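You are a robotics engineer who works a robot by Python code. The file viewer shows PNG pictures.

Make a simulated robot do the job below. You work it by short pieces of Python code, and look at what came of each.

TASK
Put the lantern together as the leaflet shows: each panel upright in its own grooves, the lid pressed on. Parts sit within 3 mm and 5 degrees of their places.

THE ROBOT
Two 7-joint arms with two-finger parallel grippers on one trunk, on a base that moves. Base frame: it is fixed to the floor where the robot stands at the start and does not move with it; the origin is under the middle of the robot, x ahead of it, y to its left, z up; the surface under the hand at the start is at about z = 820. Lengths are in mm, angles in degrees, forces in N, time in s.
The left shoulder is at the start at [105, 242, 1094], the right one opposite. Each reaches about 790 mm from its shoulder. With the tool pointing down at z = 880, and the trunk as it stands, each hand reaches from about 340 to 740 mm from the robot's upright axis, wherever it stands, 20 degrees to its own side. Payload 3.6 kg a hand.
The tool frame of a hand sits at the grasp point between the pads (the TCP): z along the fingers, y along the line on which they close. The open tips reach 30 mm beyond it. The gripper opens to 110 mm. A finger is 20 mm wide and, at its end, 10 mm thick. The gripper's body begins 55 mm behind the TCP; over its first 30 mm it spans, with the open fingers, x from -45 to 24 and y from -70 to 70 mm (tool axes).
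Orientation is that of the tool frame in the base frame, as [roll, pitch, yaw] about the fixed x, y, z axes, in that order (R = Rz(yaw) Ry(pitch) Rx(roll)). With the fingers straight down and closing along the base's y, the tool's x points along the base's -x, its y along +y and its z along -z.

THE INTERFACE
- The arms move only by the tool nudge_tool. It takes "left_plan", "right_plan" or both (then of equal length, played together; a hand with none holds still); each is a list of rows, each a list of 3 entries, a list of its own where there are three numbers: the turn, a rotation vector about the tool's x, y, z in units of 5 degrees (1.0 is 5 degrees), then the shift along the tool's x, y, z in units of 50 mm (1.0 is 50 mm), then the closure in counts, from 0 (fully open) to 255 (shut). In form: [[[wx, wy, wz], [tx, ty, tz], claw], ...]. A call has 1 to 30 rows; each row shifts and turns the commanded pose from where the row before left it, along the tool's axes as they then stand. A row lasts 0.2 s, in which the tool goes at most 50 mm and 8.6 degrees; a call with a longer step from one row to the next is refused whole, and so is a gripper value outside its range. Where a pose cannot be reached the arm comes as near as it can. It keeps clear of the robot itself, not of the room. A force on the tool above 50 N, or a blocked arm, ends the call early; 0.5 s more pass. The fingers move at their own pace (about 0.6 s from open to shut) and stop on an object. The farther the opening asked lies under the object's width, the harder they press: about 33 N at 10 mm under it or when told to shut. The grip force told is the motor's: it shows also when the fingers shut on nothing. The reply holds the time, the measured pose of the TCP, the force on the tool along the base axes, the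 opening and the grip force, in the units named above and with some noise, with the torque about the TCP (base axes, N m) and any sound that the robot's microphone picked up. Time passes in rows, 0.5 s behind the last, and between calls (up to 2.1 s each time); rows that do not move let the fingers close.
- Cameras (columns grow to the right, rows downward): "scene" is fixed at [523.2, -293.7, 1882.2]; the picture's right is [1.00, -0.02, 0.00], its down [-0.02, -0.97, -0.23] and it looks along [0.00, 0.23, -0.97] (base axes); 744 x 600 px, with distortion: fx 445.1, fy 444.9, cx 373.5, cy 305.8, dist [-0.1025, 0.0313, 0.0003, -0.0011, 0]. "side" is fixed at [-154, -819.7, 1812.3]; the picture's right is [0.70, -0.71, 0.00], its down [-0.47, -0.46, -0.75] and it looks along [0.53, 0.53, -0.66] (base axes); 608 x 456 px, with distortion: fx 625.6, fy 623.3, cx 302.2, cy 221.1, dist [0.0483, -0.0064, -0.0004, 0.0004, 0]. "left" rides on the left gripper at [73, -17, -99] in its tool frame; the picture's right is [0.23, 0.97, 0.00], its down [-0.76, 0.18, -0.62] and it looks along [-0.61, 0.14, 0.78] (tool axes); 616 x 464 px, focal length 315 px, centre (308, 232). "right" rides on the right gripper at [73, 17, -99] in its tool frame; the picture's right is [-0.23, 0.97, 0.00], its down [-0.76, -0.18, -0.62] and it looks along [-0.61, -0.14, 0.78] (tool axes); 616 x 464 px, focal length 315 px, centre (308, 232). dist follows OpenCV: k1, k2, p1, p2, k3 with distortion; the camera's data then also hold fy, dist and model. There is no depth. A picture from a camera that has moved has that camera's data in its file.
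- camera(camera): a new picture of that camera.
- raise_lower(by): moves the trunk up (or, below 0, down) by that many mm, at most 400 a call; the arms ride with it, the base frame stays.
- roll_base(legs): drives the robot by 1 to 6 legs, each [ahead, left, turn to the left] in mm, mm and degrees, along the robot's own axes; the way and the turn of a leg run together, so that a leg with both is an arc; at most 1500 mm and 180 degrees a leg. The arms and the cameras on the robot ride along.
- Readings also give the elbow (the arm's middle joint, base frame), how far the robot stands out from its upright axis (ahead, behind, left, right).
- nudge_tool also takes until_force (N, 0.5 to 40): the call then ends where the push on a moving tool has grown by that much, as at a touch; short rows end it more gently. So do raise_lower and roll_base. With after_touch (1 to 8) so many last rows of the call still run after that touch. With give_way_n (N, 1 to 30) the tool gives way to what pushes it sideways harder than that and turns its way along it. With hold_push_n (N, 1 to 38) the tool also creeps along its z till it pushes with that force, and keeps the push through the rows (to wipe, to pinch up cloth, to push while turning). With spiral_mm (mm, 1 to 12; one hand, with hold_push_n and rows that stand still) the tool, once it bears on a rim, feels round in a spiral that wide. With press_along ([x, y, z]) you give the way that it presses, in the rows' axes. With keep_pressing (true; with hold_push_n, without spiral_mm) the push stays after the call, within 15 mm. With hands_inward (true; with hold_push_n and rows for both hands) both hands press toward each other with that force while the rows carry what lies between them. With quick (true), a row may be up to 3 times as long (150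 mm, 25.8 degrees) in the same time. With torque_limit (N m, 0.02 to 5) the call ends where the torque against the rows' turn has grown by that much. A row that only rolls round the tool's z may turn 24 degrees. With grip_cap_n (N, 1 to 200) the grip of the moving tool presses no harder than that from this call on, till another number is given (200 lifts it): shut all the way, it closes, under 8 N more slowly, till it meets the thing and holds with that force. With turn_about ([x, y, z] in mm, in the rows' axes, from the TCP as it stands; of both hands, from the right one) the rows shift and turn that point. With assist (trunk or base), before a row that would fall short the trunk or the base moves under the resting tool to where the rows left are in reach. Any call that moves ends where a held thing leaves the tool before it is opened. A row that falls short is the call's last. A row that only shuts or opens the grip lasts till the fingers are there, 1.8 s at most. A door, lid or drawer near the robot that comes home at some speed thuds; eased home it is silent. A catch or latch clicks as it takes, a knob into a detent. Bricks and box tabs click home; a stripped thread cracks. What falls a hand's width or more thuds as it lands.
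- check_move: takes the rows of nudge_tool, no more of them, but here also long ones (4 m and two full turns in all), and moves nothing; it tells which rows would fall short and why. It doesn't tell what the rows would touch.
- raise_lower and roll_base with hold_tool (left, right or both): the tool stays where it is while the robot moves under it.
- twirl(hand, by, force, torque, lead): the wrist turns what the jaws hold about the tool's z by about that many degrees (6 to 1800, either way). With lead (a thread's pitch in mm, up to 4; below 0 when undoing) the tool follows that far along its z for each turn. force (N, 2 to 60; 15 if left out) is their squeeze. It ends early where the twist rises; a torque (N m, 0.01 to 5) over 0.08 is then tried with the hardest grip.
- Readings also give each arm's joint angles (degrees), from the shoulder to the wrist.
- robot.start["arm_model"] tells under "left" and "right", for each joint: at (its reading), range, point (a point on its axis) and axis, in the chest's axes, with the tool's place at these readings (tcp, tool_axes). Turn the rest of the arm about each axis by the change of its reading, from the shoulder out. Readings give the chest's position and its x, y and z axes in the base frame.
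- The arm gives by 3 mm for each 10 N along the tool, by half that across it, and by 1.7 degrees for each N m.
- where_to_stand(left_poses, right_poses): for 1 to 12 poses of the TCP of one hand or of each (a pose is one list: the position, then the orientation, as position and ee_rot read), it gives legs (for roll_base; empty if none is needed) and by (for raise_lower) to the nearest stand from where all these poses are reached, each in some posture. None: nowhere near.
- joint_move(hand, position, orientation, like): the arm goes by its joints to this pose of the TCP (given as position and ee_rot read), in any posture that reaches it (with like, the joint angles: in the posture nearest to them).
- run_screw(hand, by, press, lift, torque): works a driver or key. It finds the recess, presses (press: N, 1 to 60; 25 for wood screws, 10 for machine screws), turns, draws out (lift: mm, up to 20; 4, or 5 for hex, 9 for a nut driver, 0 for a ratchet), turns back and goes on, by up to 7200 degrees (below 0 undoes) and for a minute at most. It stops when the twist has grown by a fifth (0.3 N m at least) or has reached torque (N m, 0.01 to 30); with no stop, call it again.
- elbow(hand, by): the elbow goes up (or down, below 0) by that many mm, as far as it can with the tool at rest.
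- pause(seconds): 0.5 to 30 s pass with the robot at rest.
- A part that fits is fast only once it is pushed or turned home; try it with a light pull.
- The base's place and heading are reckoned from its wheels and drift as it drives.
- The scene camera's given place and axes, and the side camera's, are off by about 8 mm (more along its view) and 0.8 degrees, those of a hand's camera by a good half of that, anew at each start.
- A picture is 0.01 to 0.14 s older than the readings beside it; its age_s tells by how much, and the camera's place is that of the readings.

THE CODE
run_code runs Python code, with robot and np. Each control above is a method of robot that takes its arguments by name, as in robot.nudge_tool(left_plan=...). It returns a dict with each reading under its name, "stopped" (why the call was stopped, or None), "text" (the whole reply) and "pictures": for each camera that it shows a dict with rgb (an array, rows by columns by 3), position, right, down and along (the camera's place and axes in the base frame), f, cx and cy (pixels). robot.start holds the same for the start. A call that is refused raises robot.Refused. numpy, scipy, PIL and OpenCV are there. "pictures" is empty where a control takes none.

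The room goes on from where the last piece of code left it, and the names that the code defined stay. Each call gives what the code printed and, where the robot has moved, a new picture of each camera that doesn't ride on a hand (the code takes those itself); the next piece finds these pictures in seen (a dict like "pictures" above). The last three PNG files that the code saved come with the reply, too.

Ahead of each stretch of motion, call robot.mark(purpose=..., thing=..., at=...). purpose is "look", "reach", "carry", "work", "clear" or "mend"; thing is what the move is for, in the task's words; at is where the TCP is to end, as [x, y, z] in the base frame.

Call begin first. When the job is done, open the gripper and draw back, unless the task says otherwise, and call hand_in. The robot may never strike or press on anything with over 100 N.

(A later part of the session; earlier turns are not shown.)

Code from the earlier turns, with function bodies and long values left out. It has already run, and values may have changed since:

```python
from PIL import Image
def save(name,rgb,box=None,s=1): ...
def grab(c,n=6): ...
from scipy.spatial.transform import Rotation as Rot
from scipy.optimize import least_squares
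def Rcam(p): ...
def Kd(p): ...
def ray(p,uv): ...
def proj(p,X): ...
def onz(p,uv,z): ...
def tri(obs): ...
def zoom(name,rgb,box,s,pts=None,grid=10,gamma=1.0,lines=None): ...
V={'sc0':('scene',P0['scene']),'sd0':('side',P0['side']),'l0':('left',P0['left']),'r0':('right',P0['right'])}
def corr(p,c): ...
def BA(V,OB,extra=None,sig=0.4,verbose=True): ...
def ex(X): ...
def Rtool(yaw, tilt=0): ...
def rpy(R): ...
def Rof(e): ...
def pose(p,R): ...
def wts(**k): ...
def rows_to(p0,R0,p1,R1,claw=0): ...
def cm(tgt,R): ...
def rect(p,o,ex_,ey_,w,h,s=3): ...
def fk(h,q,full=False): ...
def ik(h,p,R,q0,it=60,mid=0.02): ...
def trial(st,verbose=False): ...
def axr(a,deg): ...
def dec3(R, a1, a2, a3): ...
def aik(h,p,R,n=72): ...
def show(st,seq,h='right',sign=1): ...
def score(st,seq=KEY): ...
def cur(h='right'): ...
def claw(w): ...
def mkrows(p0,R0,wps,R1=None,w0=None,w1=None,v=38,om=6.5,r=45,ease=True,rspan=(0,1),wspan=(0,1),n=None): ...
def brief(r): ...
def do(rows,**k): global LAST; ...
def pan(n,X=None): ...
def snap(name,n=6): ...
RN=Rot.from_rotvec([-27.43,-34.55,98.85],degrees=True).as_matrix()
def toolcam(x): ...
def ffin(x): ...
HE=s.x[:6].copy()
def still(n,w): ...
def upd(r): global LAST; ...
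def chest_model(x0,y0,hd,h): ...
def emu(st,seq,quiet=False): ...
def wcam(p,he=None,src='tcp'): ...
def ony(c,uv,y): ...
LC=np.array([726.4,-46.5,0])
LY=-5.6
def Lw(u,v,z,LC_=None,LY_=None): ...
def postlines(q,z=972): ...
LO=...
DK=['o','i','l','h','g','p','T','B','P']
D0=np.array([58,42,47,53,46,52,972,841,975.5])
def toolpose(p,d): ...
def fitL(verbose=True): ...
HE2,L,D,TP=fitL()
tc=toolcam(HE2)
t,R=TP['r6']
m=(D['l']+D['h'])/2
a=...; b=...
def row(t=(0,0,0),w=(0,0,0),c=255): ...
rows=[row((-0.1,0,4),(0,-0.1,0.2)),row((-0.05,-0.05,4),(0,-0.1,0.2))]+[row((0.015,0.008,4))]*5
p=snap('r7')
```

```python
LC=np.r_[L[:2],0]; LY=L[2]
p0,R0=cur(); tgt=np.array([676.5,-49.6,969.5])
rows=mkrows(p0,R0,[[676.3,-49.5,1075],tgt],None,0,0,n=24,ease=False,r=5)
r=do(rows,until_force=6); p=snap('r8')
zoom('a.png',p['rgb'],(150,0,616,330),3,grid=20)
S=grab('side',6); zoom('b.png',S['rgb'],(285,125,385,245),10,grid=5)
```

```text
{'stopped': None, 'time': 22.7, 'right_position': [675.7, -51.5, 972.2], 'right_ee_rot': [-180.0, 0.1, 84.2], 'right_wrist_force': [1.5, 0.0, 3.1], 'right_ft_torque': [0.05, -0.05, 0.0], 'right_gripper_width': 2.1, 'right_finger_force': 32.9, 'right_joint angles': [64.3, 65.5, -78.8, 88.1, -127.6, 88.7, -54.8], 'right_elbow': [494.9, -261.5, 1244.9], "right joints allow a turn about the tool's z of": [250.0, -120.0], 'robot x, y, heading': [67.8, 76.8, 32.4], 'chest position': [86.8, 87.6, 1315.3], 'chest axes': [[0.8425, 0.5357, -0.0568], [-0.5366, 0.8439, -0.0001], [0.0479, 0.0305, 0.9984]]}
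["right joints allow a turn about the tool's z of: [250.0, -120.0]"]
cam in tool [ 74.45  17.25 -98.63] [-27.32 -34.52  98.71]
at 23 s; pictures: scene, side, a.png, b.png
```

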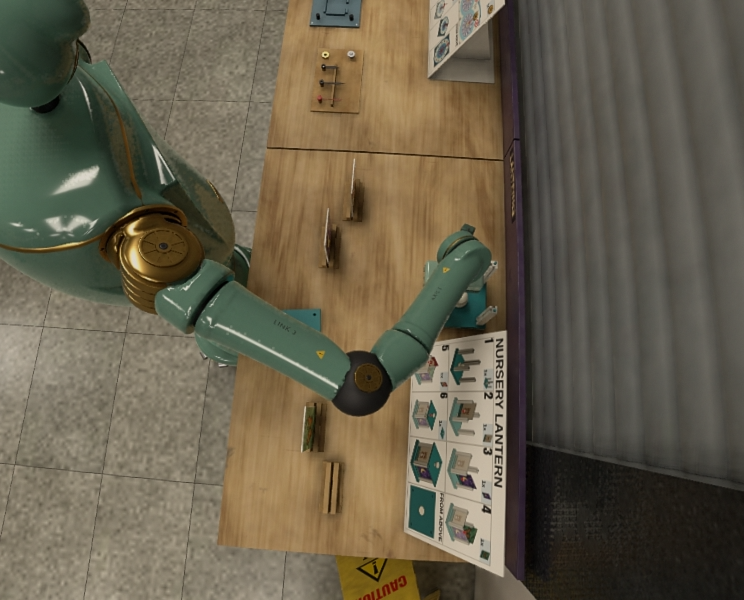

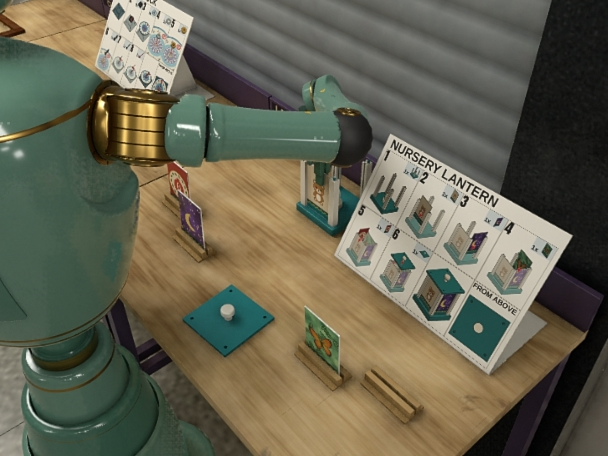

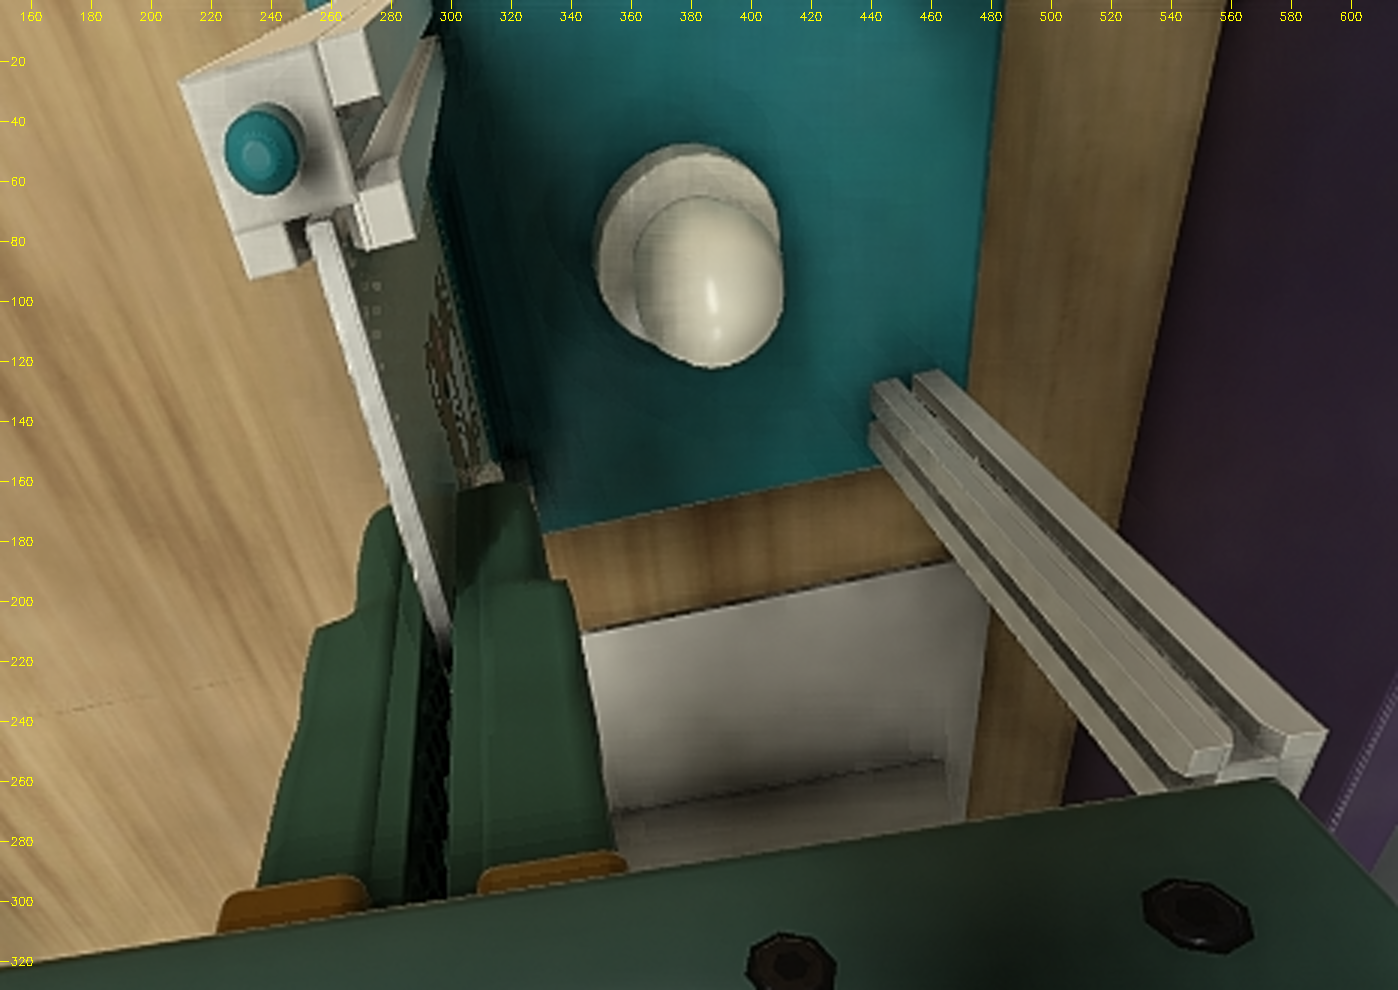

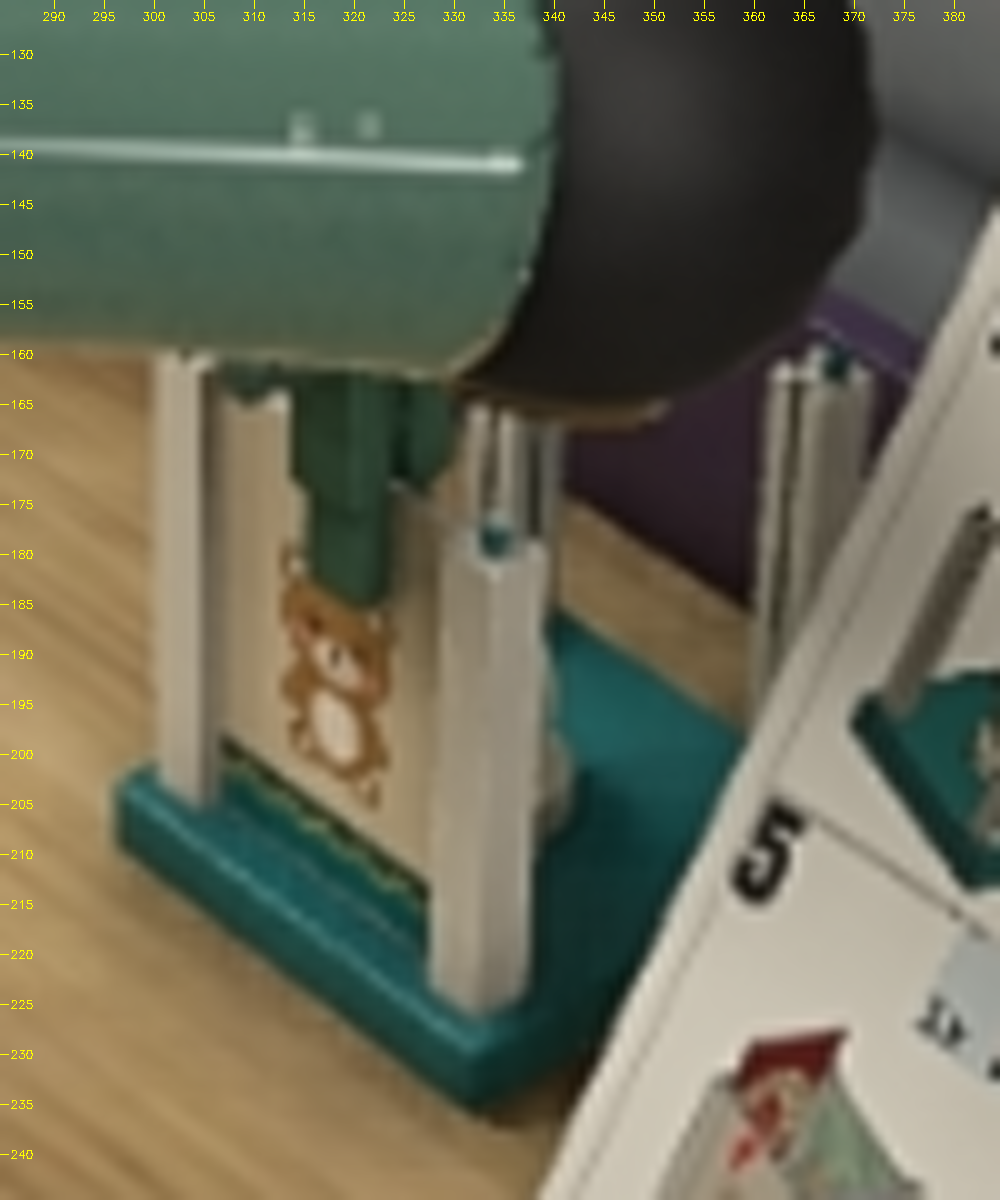

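```python
for z in (-3,-2,-1,0,1):
    a,b,c_=[onz(tc,uv,z) for uv in[(209,26.5),(233.3,92.5),(288.2,79)]]; print(z,np.linalg.norm(a-b).round(2),np.linalg.norm(b-c_).round(2))
p0,R0=cur()
robot.mark(purpose='clear',thing='bear panel',at=[float(p0[0]),float(p0[1]),1020])
cw=int(claw(18))
r=do([row(c=cw),row((0,0,-4),c=cw),row((0,0,-14),c=cw),row((0,0,-24),c=cw)])
p0,R0=cur(); tgt=np.array([418.4,105.2,1012])-9*np.array([np.cos(np.radians(85)),np.sin(np.radians(85)),0])
robot.mark(purpose='reach',thing='moon panel',at=[float(v) for v in tgt])
rows=mkrows(p0,R0,[p0+[-25,10,22],tgt+[30,-15,18],tgt],Rtool(85),18,36,r=40)
print(robot.check_move(right_plan=rows)['text'])
r=do(rows); p=snap('r9')
zoom('a.png',p['rgb'],(225,0,385,230),5)
S=grab('side',6); zoom('b.png',S['rgb'],(285,125,385,245),10,grid=5)
```

```text
-3 15.97 15.86
-2 16.15 16.03
-1 16.32 16.2
0 16.49 16.37
1 16.66 16.54
{'stopped': None, 'time': 25.6, 'right_position': [677.6, -51.8, 1011.7], 'right_ee_rot': [-179.9, 0.2, 84.2], 'right_wrist_force': [1.0, -0.6, 0.5], 'right_ft_torque': [-0.04, -0.03, 0.02], 'right_gripper_width': 18.1, 'right_finger_force': 0.0, 'right_joint angles': [68.9, 67.8, -78.4, 91.3, -128.0, 95.1, -56.9], 'right_elbow': [493.5, -269.0, 1263.6], "right joints allow a turn about the tool's z of": [250.0, -120.0], 'robot x, y, heading': [67.8, 76.8, 32.3], 'chest position': [87.1, 87.6, 1315.2], 'chest axes': [[0.8425, 0.5357, -0.057], [-0.5365, 0.8439, 0.0], [0.0482, 0.0306, 0.9984]]}
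["right joints allow a turn about the tool's z of: [250.0, -120.0]"]
every row is in reach
{'stopped': None, 'time': 28.2, 'right_position': [416.8, 98.6, 1010.3], 'right_ee_rot': [179.6, 0.2, 84.8], 'right_wrist_force': [0.3, 0.9, -0.7], 'right_ft_torque': [0.0, -0.02, 0.02], 'right_gripper_width': 35.6, 'right_finger_force': 0.0, 'right_joint angles': [64.7, 46.9, -84.6, 132.2, -151.5, 111.9, -4.8], 'right_elbow': [519.5, -168.7, 1205.5], "right joints allow a turn about the tool's z of": [190.0, -210.0], 'robot x, y, heading': [67.8, 76.8, 32.3], 'chest position': [86.9, 87.7, 1315.2], 'chest axes': [[0.8425, 0.5356, -0.057], [-0.5365, 0.8439, -0.0001], [0.048, 0.0307, 0.9984]]}
["right joints allow a turn about the tool's z of: [190.0, -210.0]"]
cam in tool [ 73.76  16.13 -98.35] [-27.28 -34.57  98.74]
at 28 s; pictures: scene, side, a.png, b.png
```

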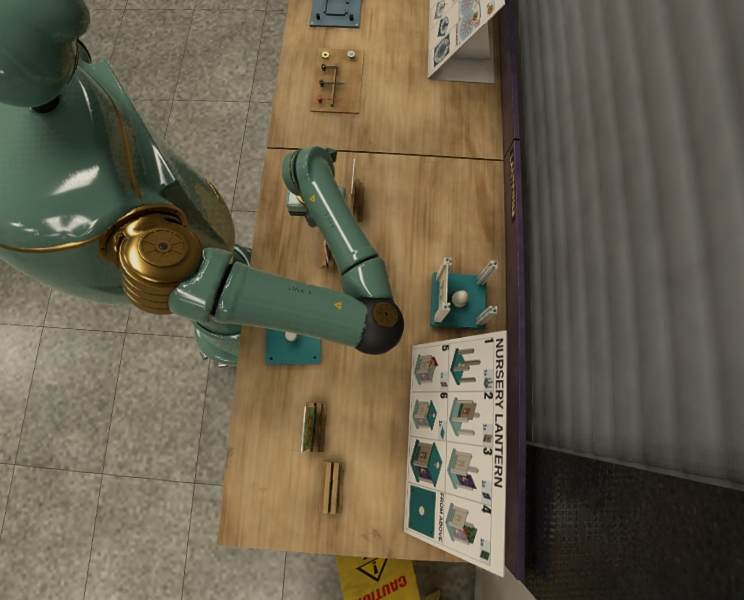

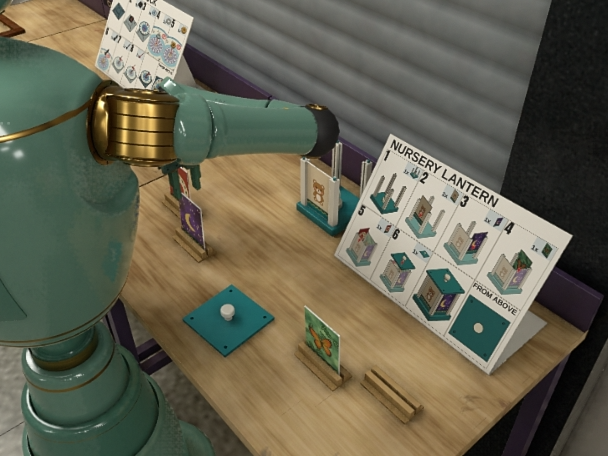

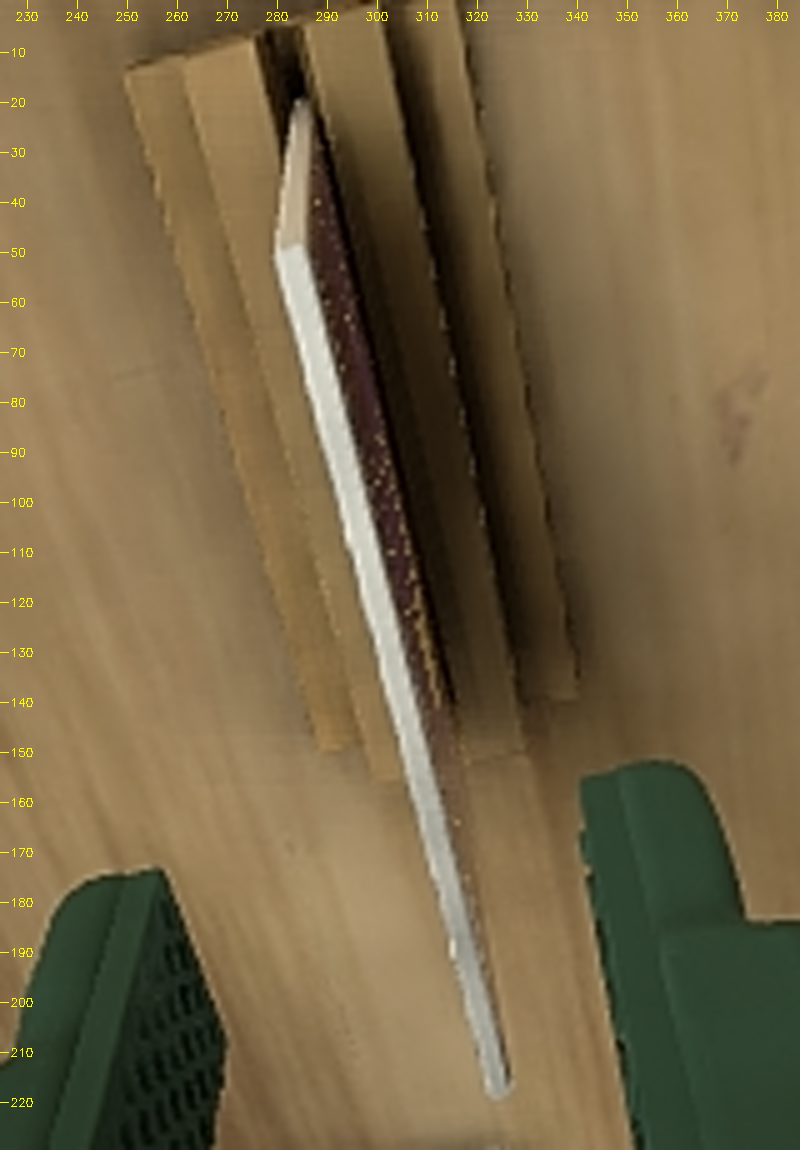

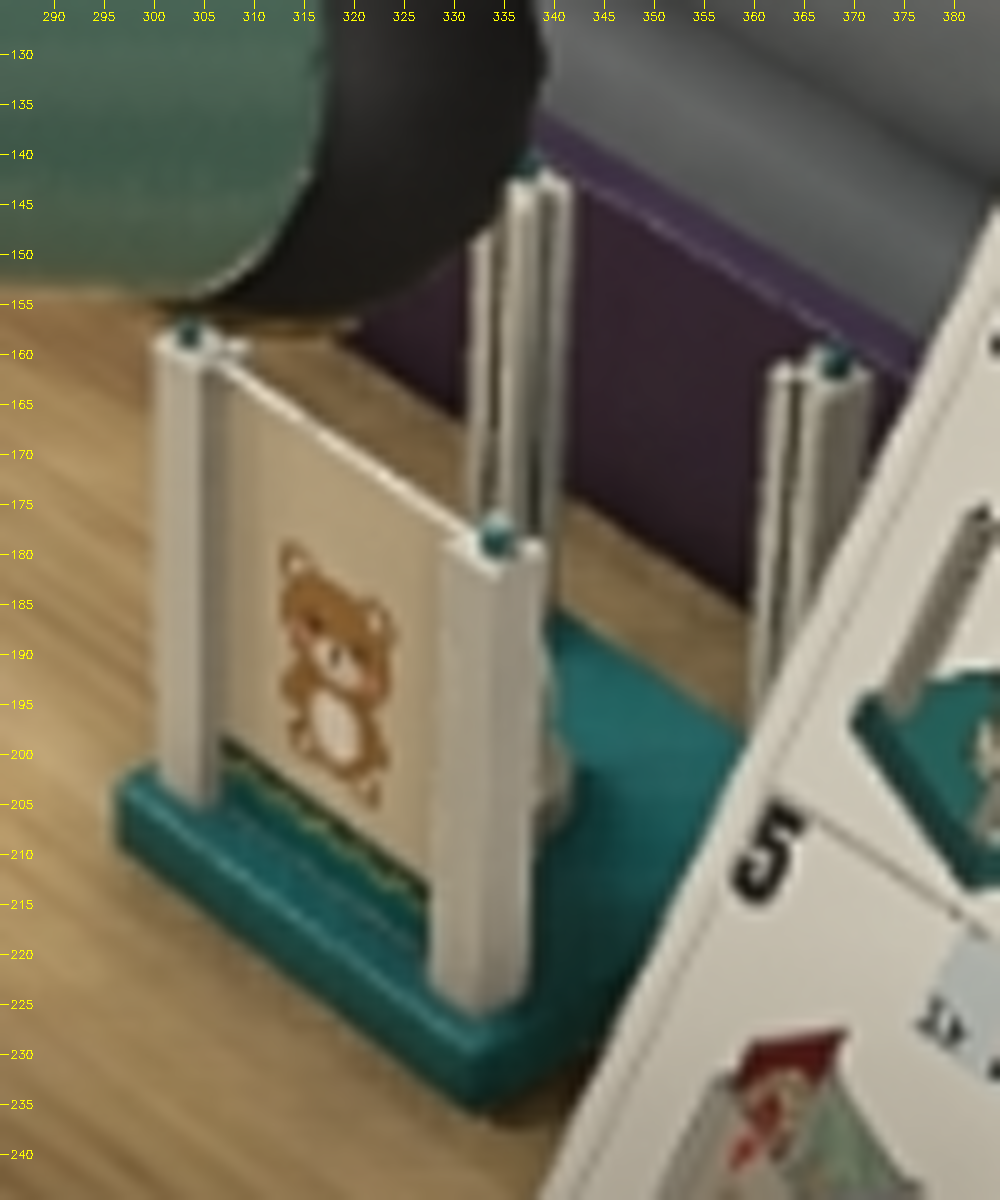

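```python
def top_in_tool(uvn,uvf,W=91.0):
    from scipy.optimize import brentq
    z=brentq(lambda z:np.linalg.norm(onz(tc,uvn,z)-onz(tc,uvf,z))-W,20,120)
    return onz(tc,uvn,z),onz(tc,uvf,z)
a,b=top_in_tool((282.3,48.5),(324.5,218.8)); print(a.round(2),b.round(2))
for z in (a[2]+110,a[2]+114): print(onz(tc,(275.5,6.3),z).round(1),onz(tc,(285,4.5),z).round(1),onz(tc,(305.5,155),z).round(1),onz(tc,(317,152.7),z).round(1))
print(onz(tc,(284.8,19.8),a[2]+125).round(1))
p0,R0=cur(); print((p0+R0@a).round(1),(p0+R0@b).round(1),'down in tool',(R0.T@[0,0,-1]*130).round(2))
```

```text
[50.69  2.99 54.66] [-40.31   3.31  54.66]
[ 61.   -5.6 164.7] [ 60.5   0.9 164.7] [-48.4 -10.4 164.7] [-48.5  -0.  164.7]
[ 60.8  -6.  168.7] [ 60.4   0.6 168.7] [-50.2 -10.9 168.7] [-50.4  -0.3 168.7]
[ 51.2  -2.7 179.7]
[424.7 148.6 955.5] [416.8  57.9 955.8] down in tool [  0.45  -0.91 130.  ]
at 28 s; pictures: none, as the robot has not moved
```

```python
p0,R0=cur(); d=R0@(a-b); yw=np.degrees(np.arctan2(d[1],d[0]))
tgt=p0+R0@np.array([a[0]-54,-1.5,a[2]])
robot.mark(purpose='reach',thing='moon panel',at=[float(v) for v in tgt])
rows=mkrows(p0,R0,[tgt],Rtool(yw),36,22,v=20,rspan=(0,.6))+still(1,12)+still(1,5)+still(2,0)
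r=do(rows); p=snap('r10'); print(tgt,yw)
zoom('a.png',p['rgb'],(200,0,420,260),5)
```

```text
{'stopped': None, 'time': 30.8, 'right_position': [413.7, 93.8, 956.4], 'right_ee_rot': [-179.6, -0.2, 85.3], 'right_wrist_force': [0.0, -1.0, 1.6], 'right_mean force': [-0.03, -0.18, 0.7], 'right_ft_torque': [0.07, 0.05, 0.01], 'right_gripper_width': 2.2, 'right_finger_force': 32.8, 'right_joint angles': [58.0, 47.0, -87.1, 127.4, -155.4, 103.9, -4.6], 'right_elbow': [503.0, -178.4, 1181.0], "right joints allow a turn about the tool's z of": [180.0, -210.0], 'robot x, y, heading': [67.8, 76.8, 32.3], 'chest position': [86.9, 87.5, 1315.2], 'chest axes': [[0.8425, 0.5357, -0.0568], [-0.5365, 0.8439, 0.0001], [0.048, 0.0304, 0.9984]]}
['left_mean force: [0.15, -0.12, -0.23]', 'right_mean force: [-0.03, -0.18, 0.7]', "right joints allow a turn about the tool's z of: [180.0, -210.0]"]
cam in tool [ 74.2   18.92 -99.28] [-27.42 -34.45  98.82]
[415.36925637  95.21853384 955.64509802] 84.99916910833623
at 31 s; pictures: scene, side, a.png
```

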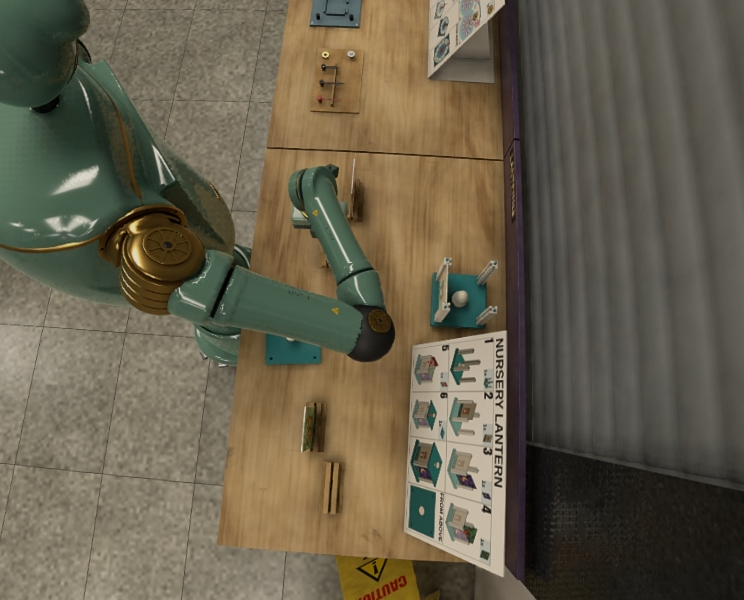

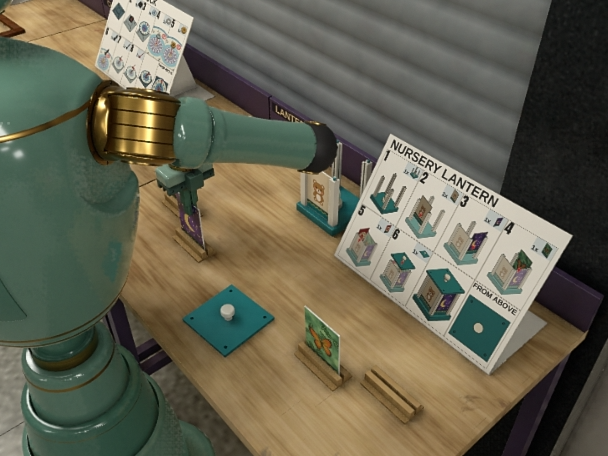

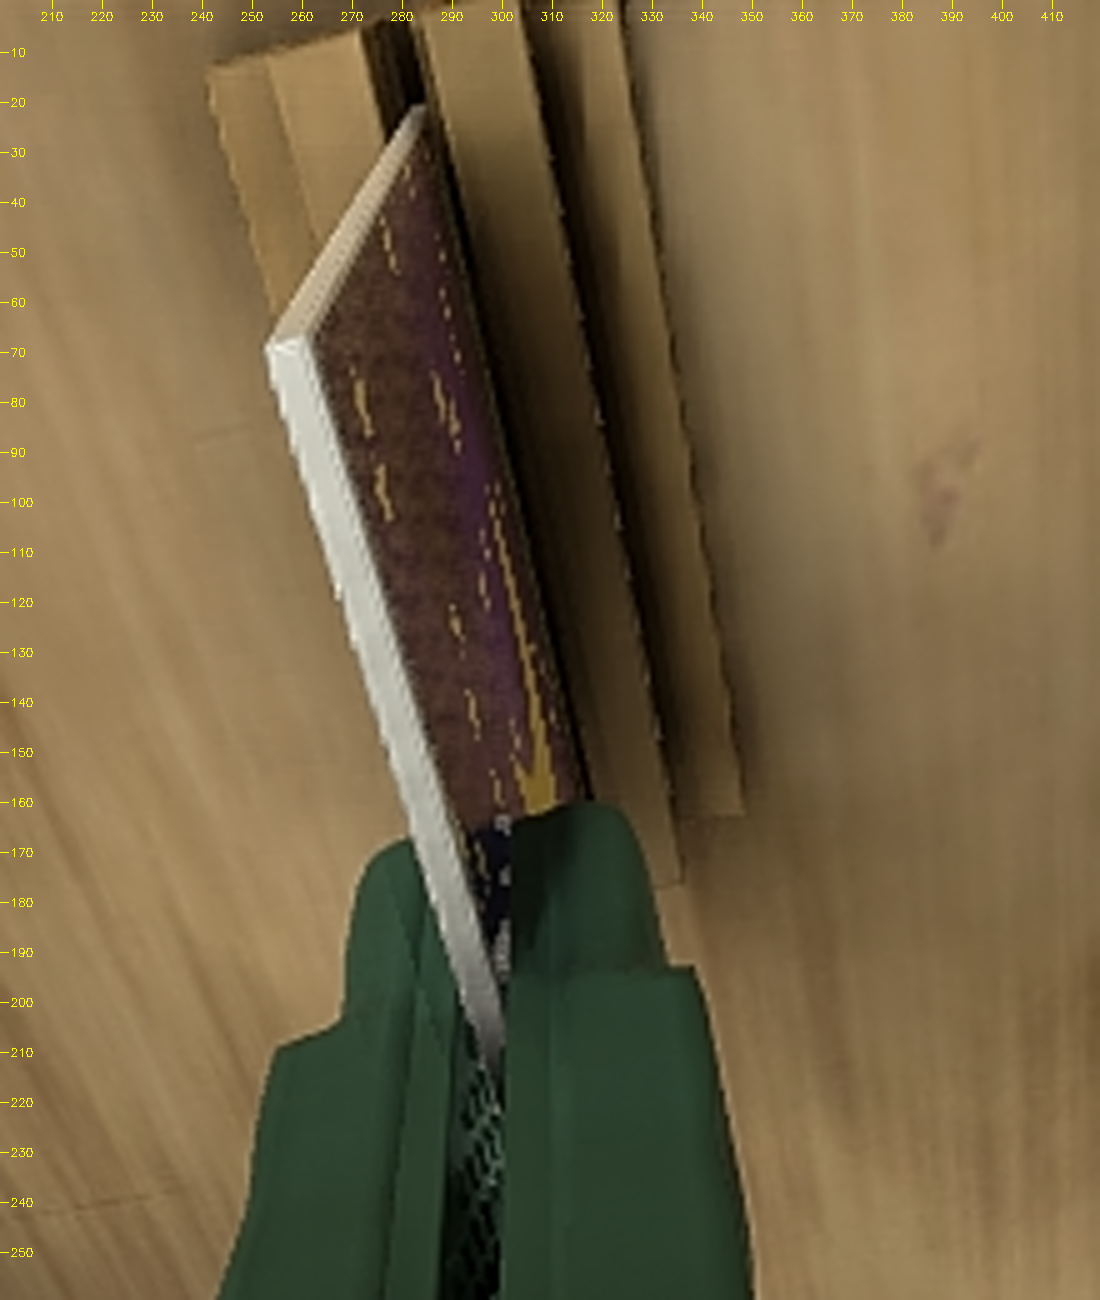

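```python
p0,R0=cur(); tgt=Lw(9.5,-50.2,1119)
robot.mark(purpose='carry',thing='moon panel',at=[float(v) for v in Lw(9.5,-50.2,973)])
lift=[row((0,0,-5)),row((0,0,-12)),row((0,0,-18))]
p1=p0+R0@np.array([0,0,-35.])
rows=lift+mkrows(p1,R0,[p1+[0,0,60],[560,5,1145],tgt+[0,0,24],tgt],Rtool(LY+180),0,0,v=32,r=[60,90,24],rspan=(.08,.85))
print(len(rows),robot.check_move(right_plan=rows)['text'])
r=do(rows); p=snap('r11'); print(tgt)
HE=HE2.copy(); q=wcam(p)
zoom('a.png',p['rgb'],(230,0,470,190),6,grid=10,lines=postlines(q,974))
zoom('b.png',p['rgb'],(245,0,325,80),14,grid=5)
zoom('c.png',p['rgb'],(295,65,465,175),9,grid=5)
```

```text
23 every row is in reach
{'stopped': None, 'time': 35.8, 'right_position': [732.0, -98.5, 1119.4], 'right_ee_rot': [180.0, 0.1, 174.2], 'right_wrist_force': [0.3, -1.1, -0.8], 'right_ft_torque': [0.01, -0.01, 0.03], 'right_gripper_width': 2.2, 'right_finger_force': 33.6, 'right_joint angles': [93.4, 69.5, -91.2, 79.6, -124.4, 108.0, -166.1], 'right_elbow': [495.8, -270.4, 1317.1], "right joints allow a turn about the tool's z of": [360.0, -10.0], 'robot x, y, heading': [67.8, 76.8, 32.3], 'chest position': [87.1, 87.6, 1315.2], 'chest axes': [[0.8425, 0.5357, -0.0571], [-0.5365, 0.8439, 0.0001], [0.0482, 0.0306, 0.9984]]}
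["right joints allow a turn about the tool's z of: [360.0, -10.0]"]
cam in tool [ 72.51  17.95 -99.53] [-27.33 -34.5   98.83]
[ 731.9505227   -97.02746541 1119.        ]
at 36 s; pictures: scene, side, a.png, b.png, c.png
```

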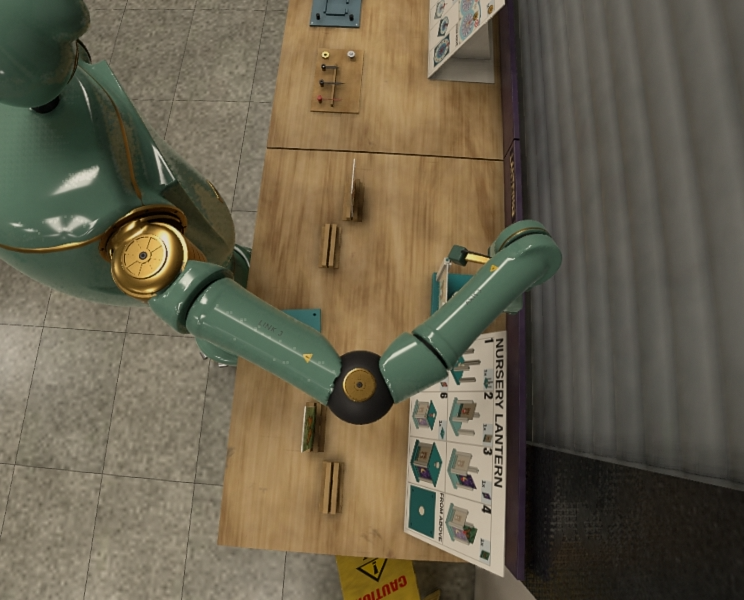

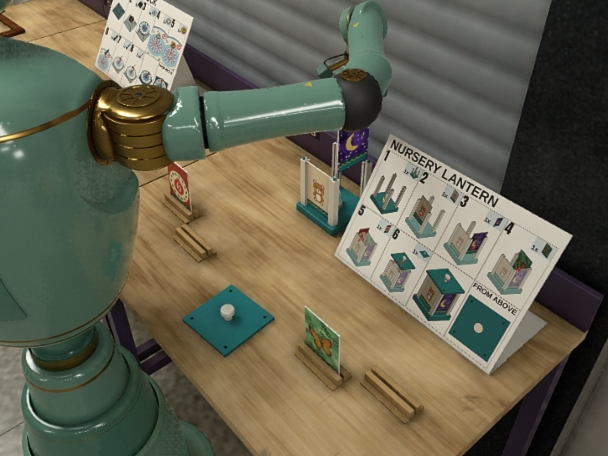

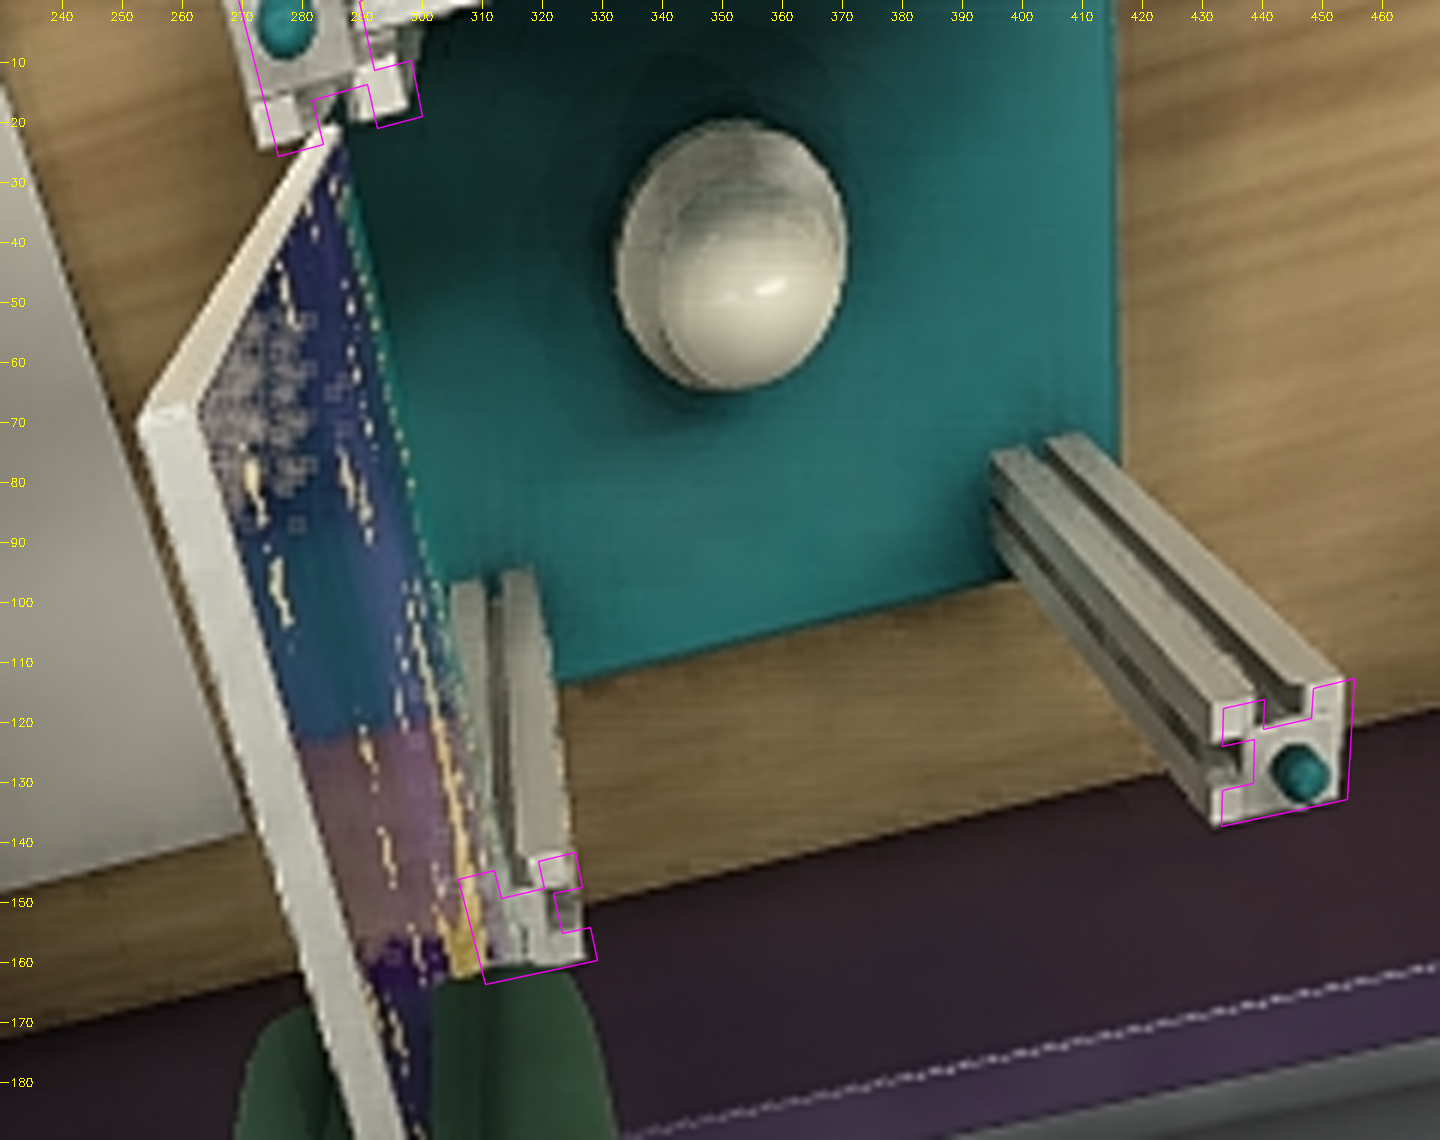

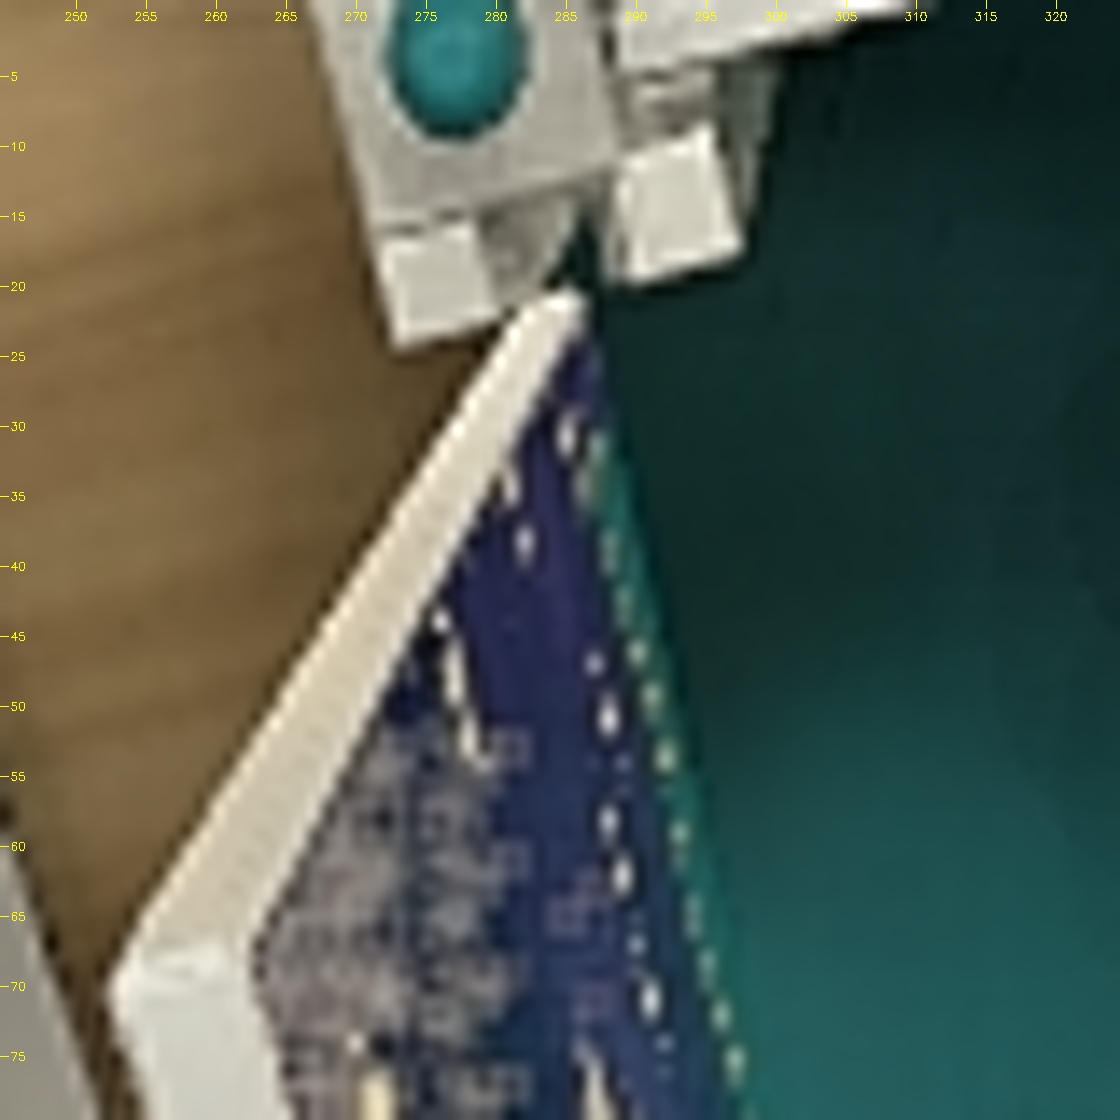

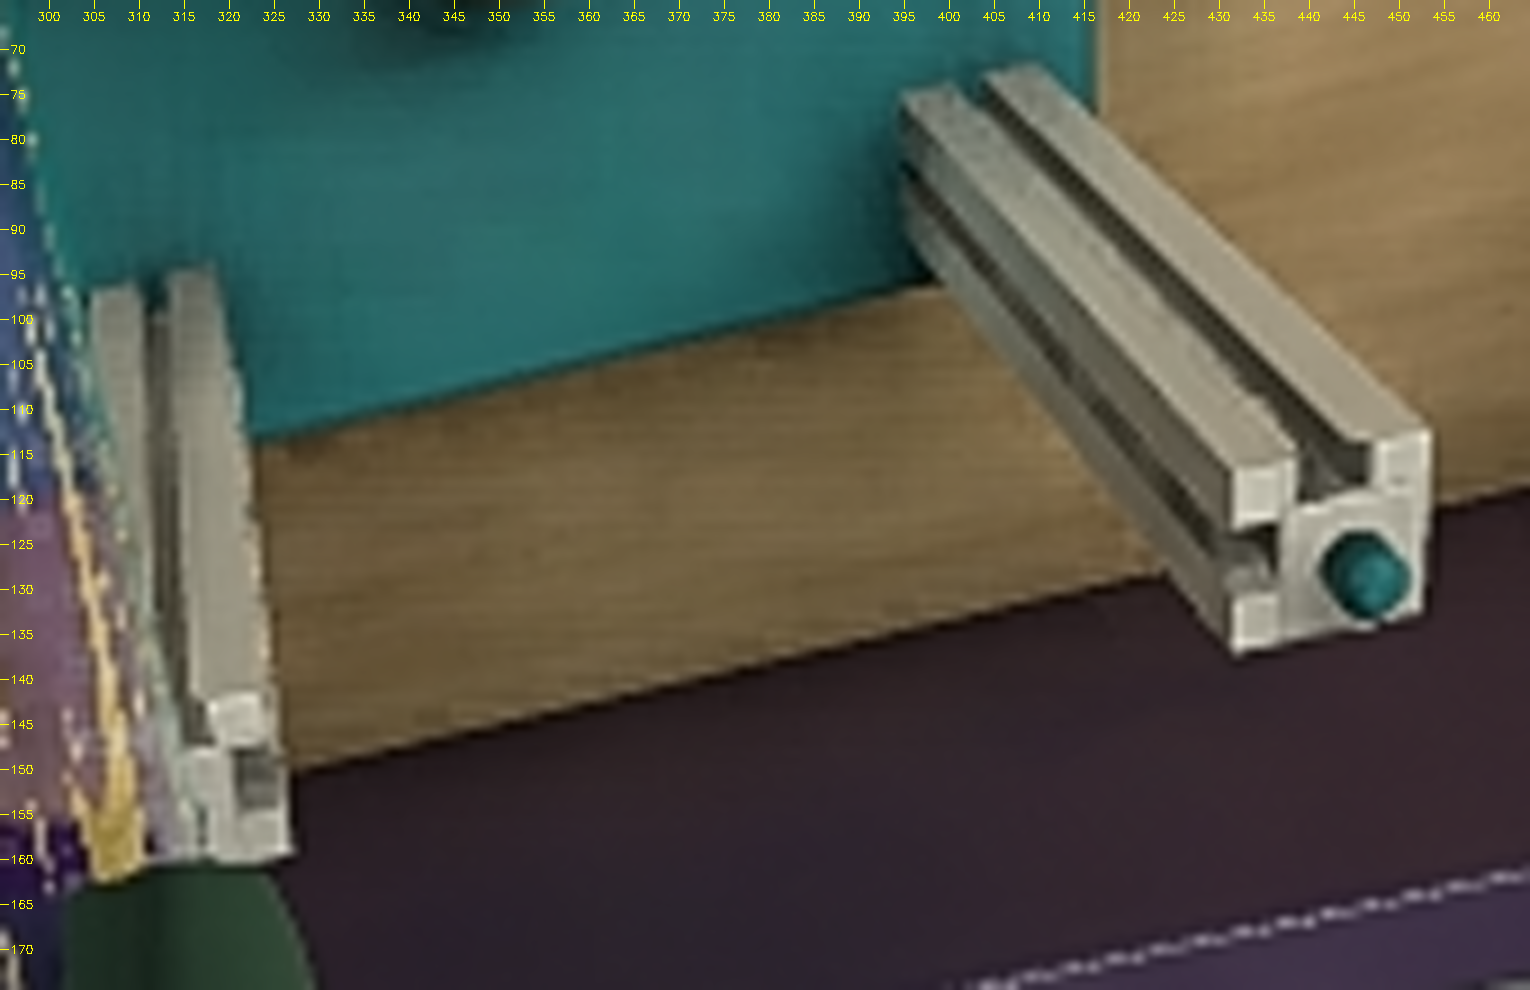

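```python
LO['r11']=[(-1,'i',-1,'o','T',(272.8,24.6)),(-1,'i',-1,'h','T',(280,22.5)),(-1,'i',-1,'l','T',(290,19.8)),(-1,'i',-1,'i','T',(297.7,17.7)),(-1,'l',-1,'i','T',(295.2,8.5)),(-1,'g',-1,'h','T',(278.3,14.7)),
(1,'i',-1,'i','T',(323.7,141.2)),(1,'i',-1,'l','T',(317.5,142.2)),(1,'l',-1,'i','T',(324.8,147)),(1,'h',-1,'i','T',(325.8,154)),(1,'o',-1,'i','T',(327.2,159.7)),(1,'i',-1,'i','B',(318.5,93.8)),(1,'i',-1,'o','B',(304,96.6)),
(1,'p',1,'p','P',(446.2,128.3)),(1,'i',1,'o','T',(453.7,112)),(1,'o',1,'o','T',(452.5,132.5)),(1,'o',1,'i','T',(431.5,137.3)),(1,'i',1,'i','T',(431.6,116.7)),(1,'i',1,'l','T',(438.3,115.2)),(1,'i',1,'h','T',(447.2,113.4)),(1,'l',1,'i','T',(431.5,123.3)),(1,'h',1,'i','T',(431.5,131)),(1,'i',1,'o','B',(409.7,71.5)),(1,'i',1,'i','B',(394.5,75.3))]
HE2,L,D,TP=fitL(); tc=toolcam(HE2)
def report(view,near,far,bot,top,ztop,edge=()):
    t,R=TP[view]; f=lambda uv,z:(Lw(uv[0],uv[1],z,L[:2],L[2])-t)@R
    gn,gf,gb=f(near,D['T']),f(far,D['T']),f(near,D['B'])
    pb,pt=onz(tc,bot,ztop+130),onz(tc,top,ztop)
    print('groove near',gn.round(2),'far',gf.round(2),'dir',((gb-gn)/(gb-gn)[2]*130).round(2))
    print('panel bottom',pb.round(2),'top',pt.round(2),'dir',(pb-pt).round(2),'edge',[onz(tc,e,ztop+130).round(2) for e in edge])
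    return gn,gf,gb,pb,pt
m=(D['l']+D['h'])/2; g=D['g']
G=report('r11',(-g,-m),(g,-m),(284.3,20.6),(258,67.7),0.7,[(286.3,20.3),(291.7,42),(298,71)])
```

```text
rms 0.77 HE [ -0.35   0.3   -0.14  70.91  17.97 -95.74   9.6   29.98   1.03] [0.12 0.12 0.08 0.37 0.32 0.63]
L [727.26 -46.66  -5.58] {'o': np.float64(58.37), 'i': np.float64(42.08), 'l': np.float64(47.11), 'h': np.float64(53.38), 'g': np.float64(46.28), 'p': np.float64(52.13), 'T': np.float64(973.96), 'B': np.float64(843.14), 'P': np.float64(977.27)}
r6 [-0.53 -0.5   0.23 -0.05  0.02  0.08]
r5 [ 0.15 -0.03 -0.09 -0.04 -0.04 -0.05]
r11 [ 0.35  0.54 -0.28 -0.01 -0.05  0.  ]
groove near [ 56.91  -0.17 145.37] far [-35.64   0.17 145.53] dir [2.3e-01 2.0e-02 1.3e+02]
panel bottom [ 54.21   0.6  130.7 ] top [54.93  0.54  0.7 ] dir [-7.2e-01  6.0e-02  1.3e+02] edge [array([ 54.09,   1.81, 130.7 ]), array([ 42.47,   2.1 , 130.7 ]), array([ 25.65,   1.94, 130.7 ])]
at 36 s; pictures: none, as the robot has not moved
```

```python
rows=[row((0.55,-0.4,3.5),(0,0.21,0)),row((0.4,-0.35,3.5),(0,0.21,0))]+[row((-0.022,0,4))]*5
r=do(rows,until_force=4); p=snap('r12')
zoom('a.png',p['rgb'],(230,0,490,200),6,grid=10)
```

```text
{'stopped': "stopped in row 6 (right hand): the force on the tool changed by as much as was asked; the commanded pose now lies on the row's line, as far along as the tool got", 'time': 37.4, 'right_position': [730.6, -97.7, 1106.1], 'right_ee_rot': [180.0, -0.3, 174.1], 'right_wrist_force': [1.4, 0.4, -0.4], 'right_ft_torque': [-0.01, 0.03, 0.0], 'right_gripper_width': 2.2, 'right_finger_force': 33.1, 'right_joint angles': [91.5, 69.3, -91.1, 79.3, -123.4, 106.0, -165.3], 'right_elbow': [501.7, -268.0, 1310.8], "right joints allow a turn about the tool's z of": [350.0, -10.0], 'robot x, y, heading': [67.8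, 76.8, 32.3], 'chest position': [87.0, 87.4, 1315.1], 'chest axes': [[0.8425, 0.5357, -0.0569], [-0.5365, 0.8439, 0.0001], [0.0481, 0.0304, 0.9984]]}
["right joints allow a turn about the tool's z of: [350.0, -10.0]", "stopped in row 6 (right hand): the force on the tool changed by as much as was asked; the commanded pose now lies on the row's line, as far along as the tool got"]
cam in tool [ 72.44  17.9  -98.52] [-27.34 -34.46  98.78]
at 37 s; pictures: scene, side, a.png
```

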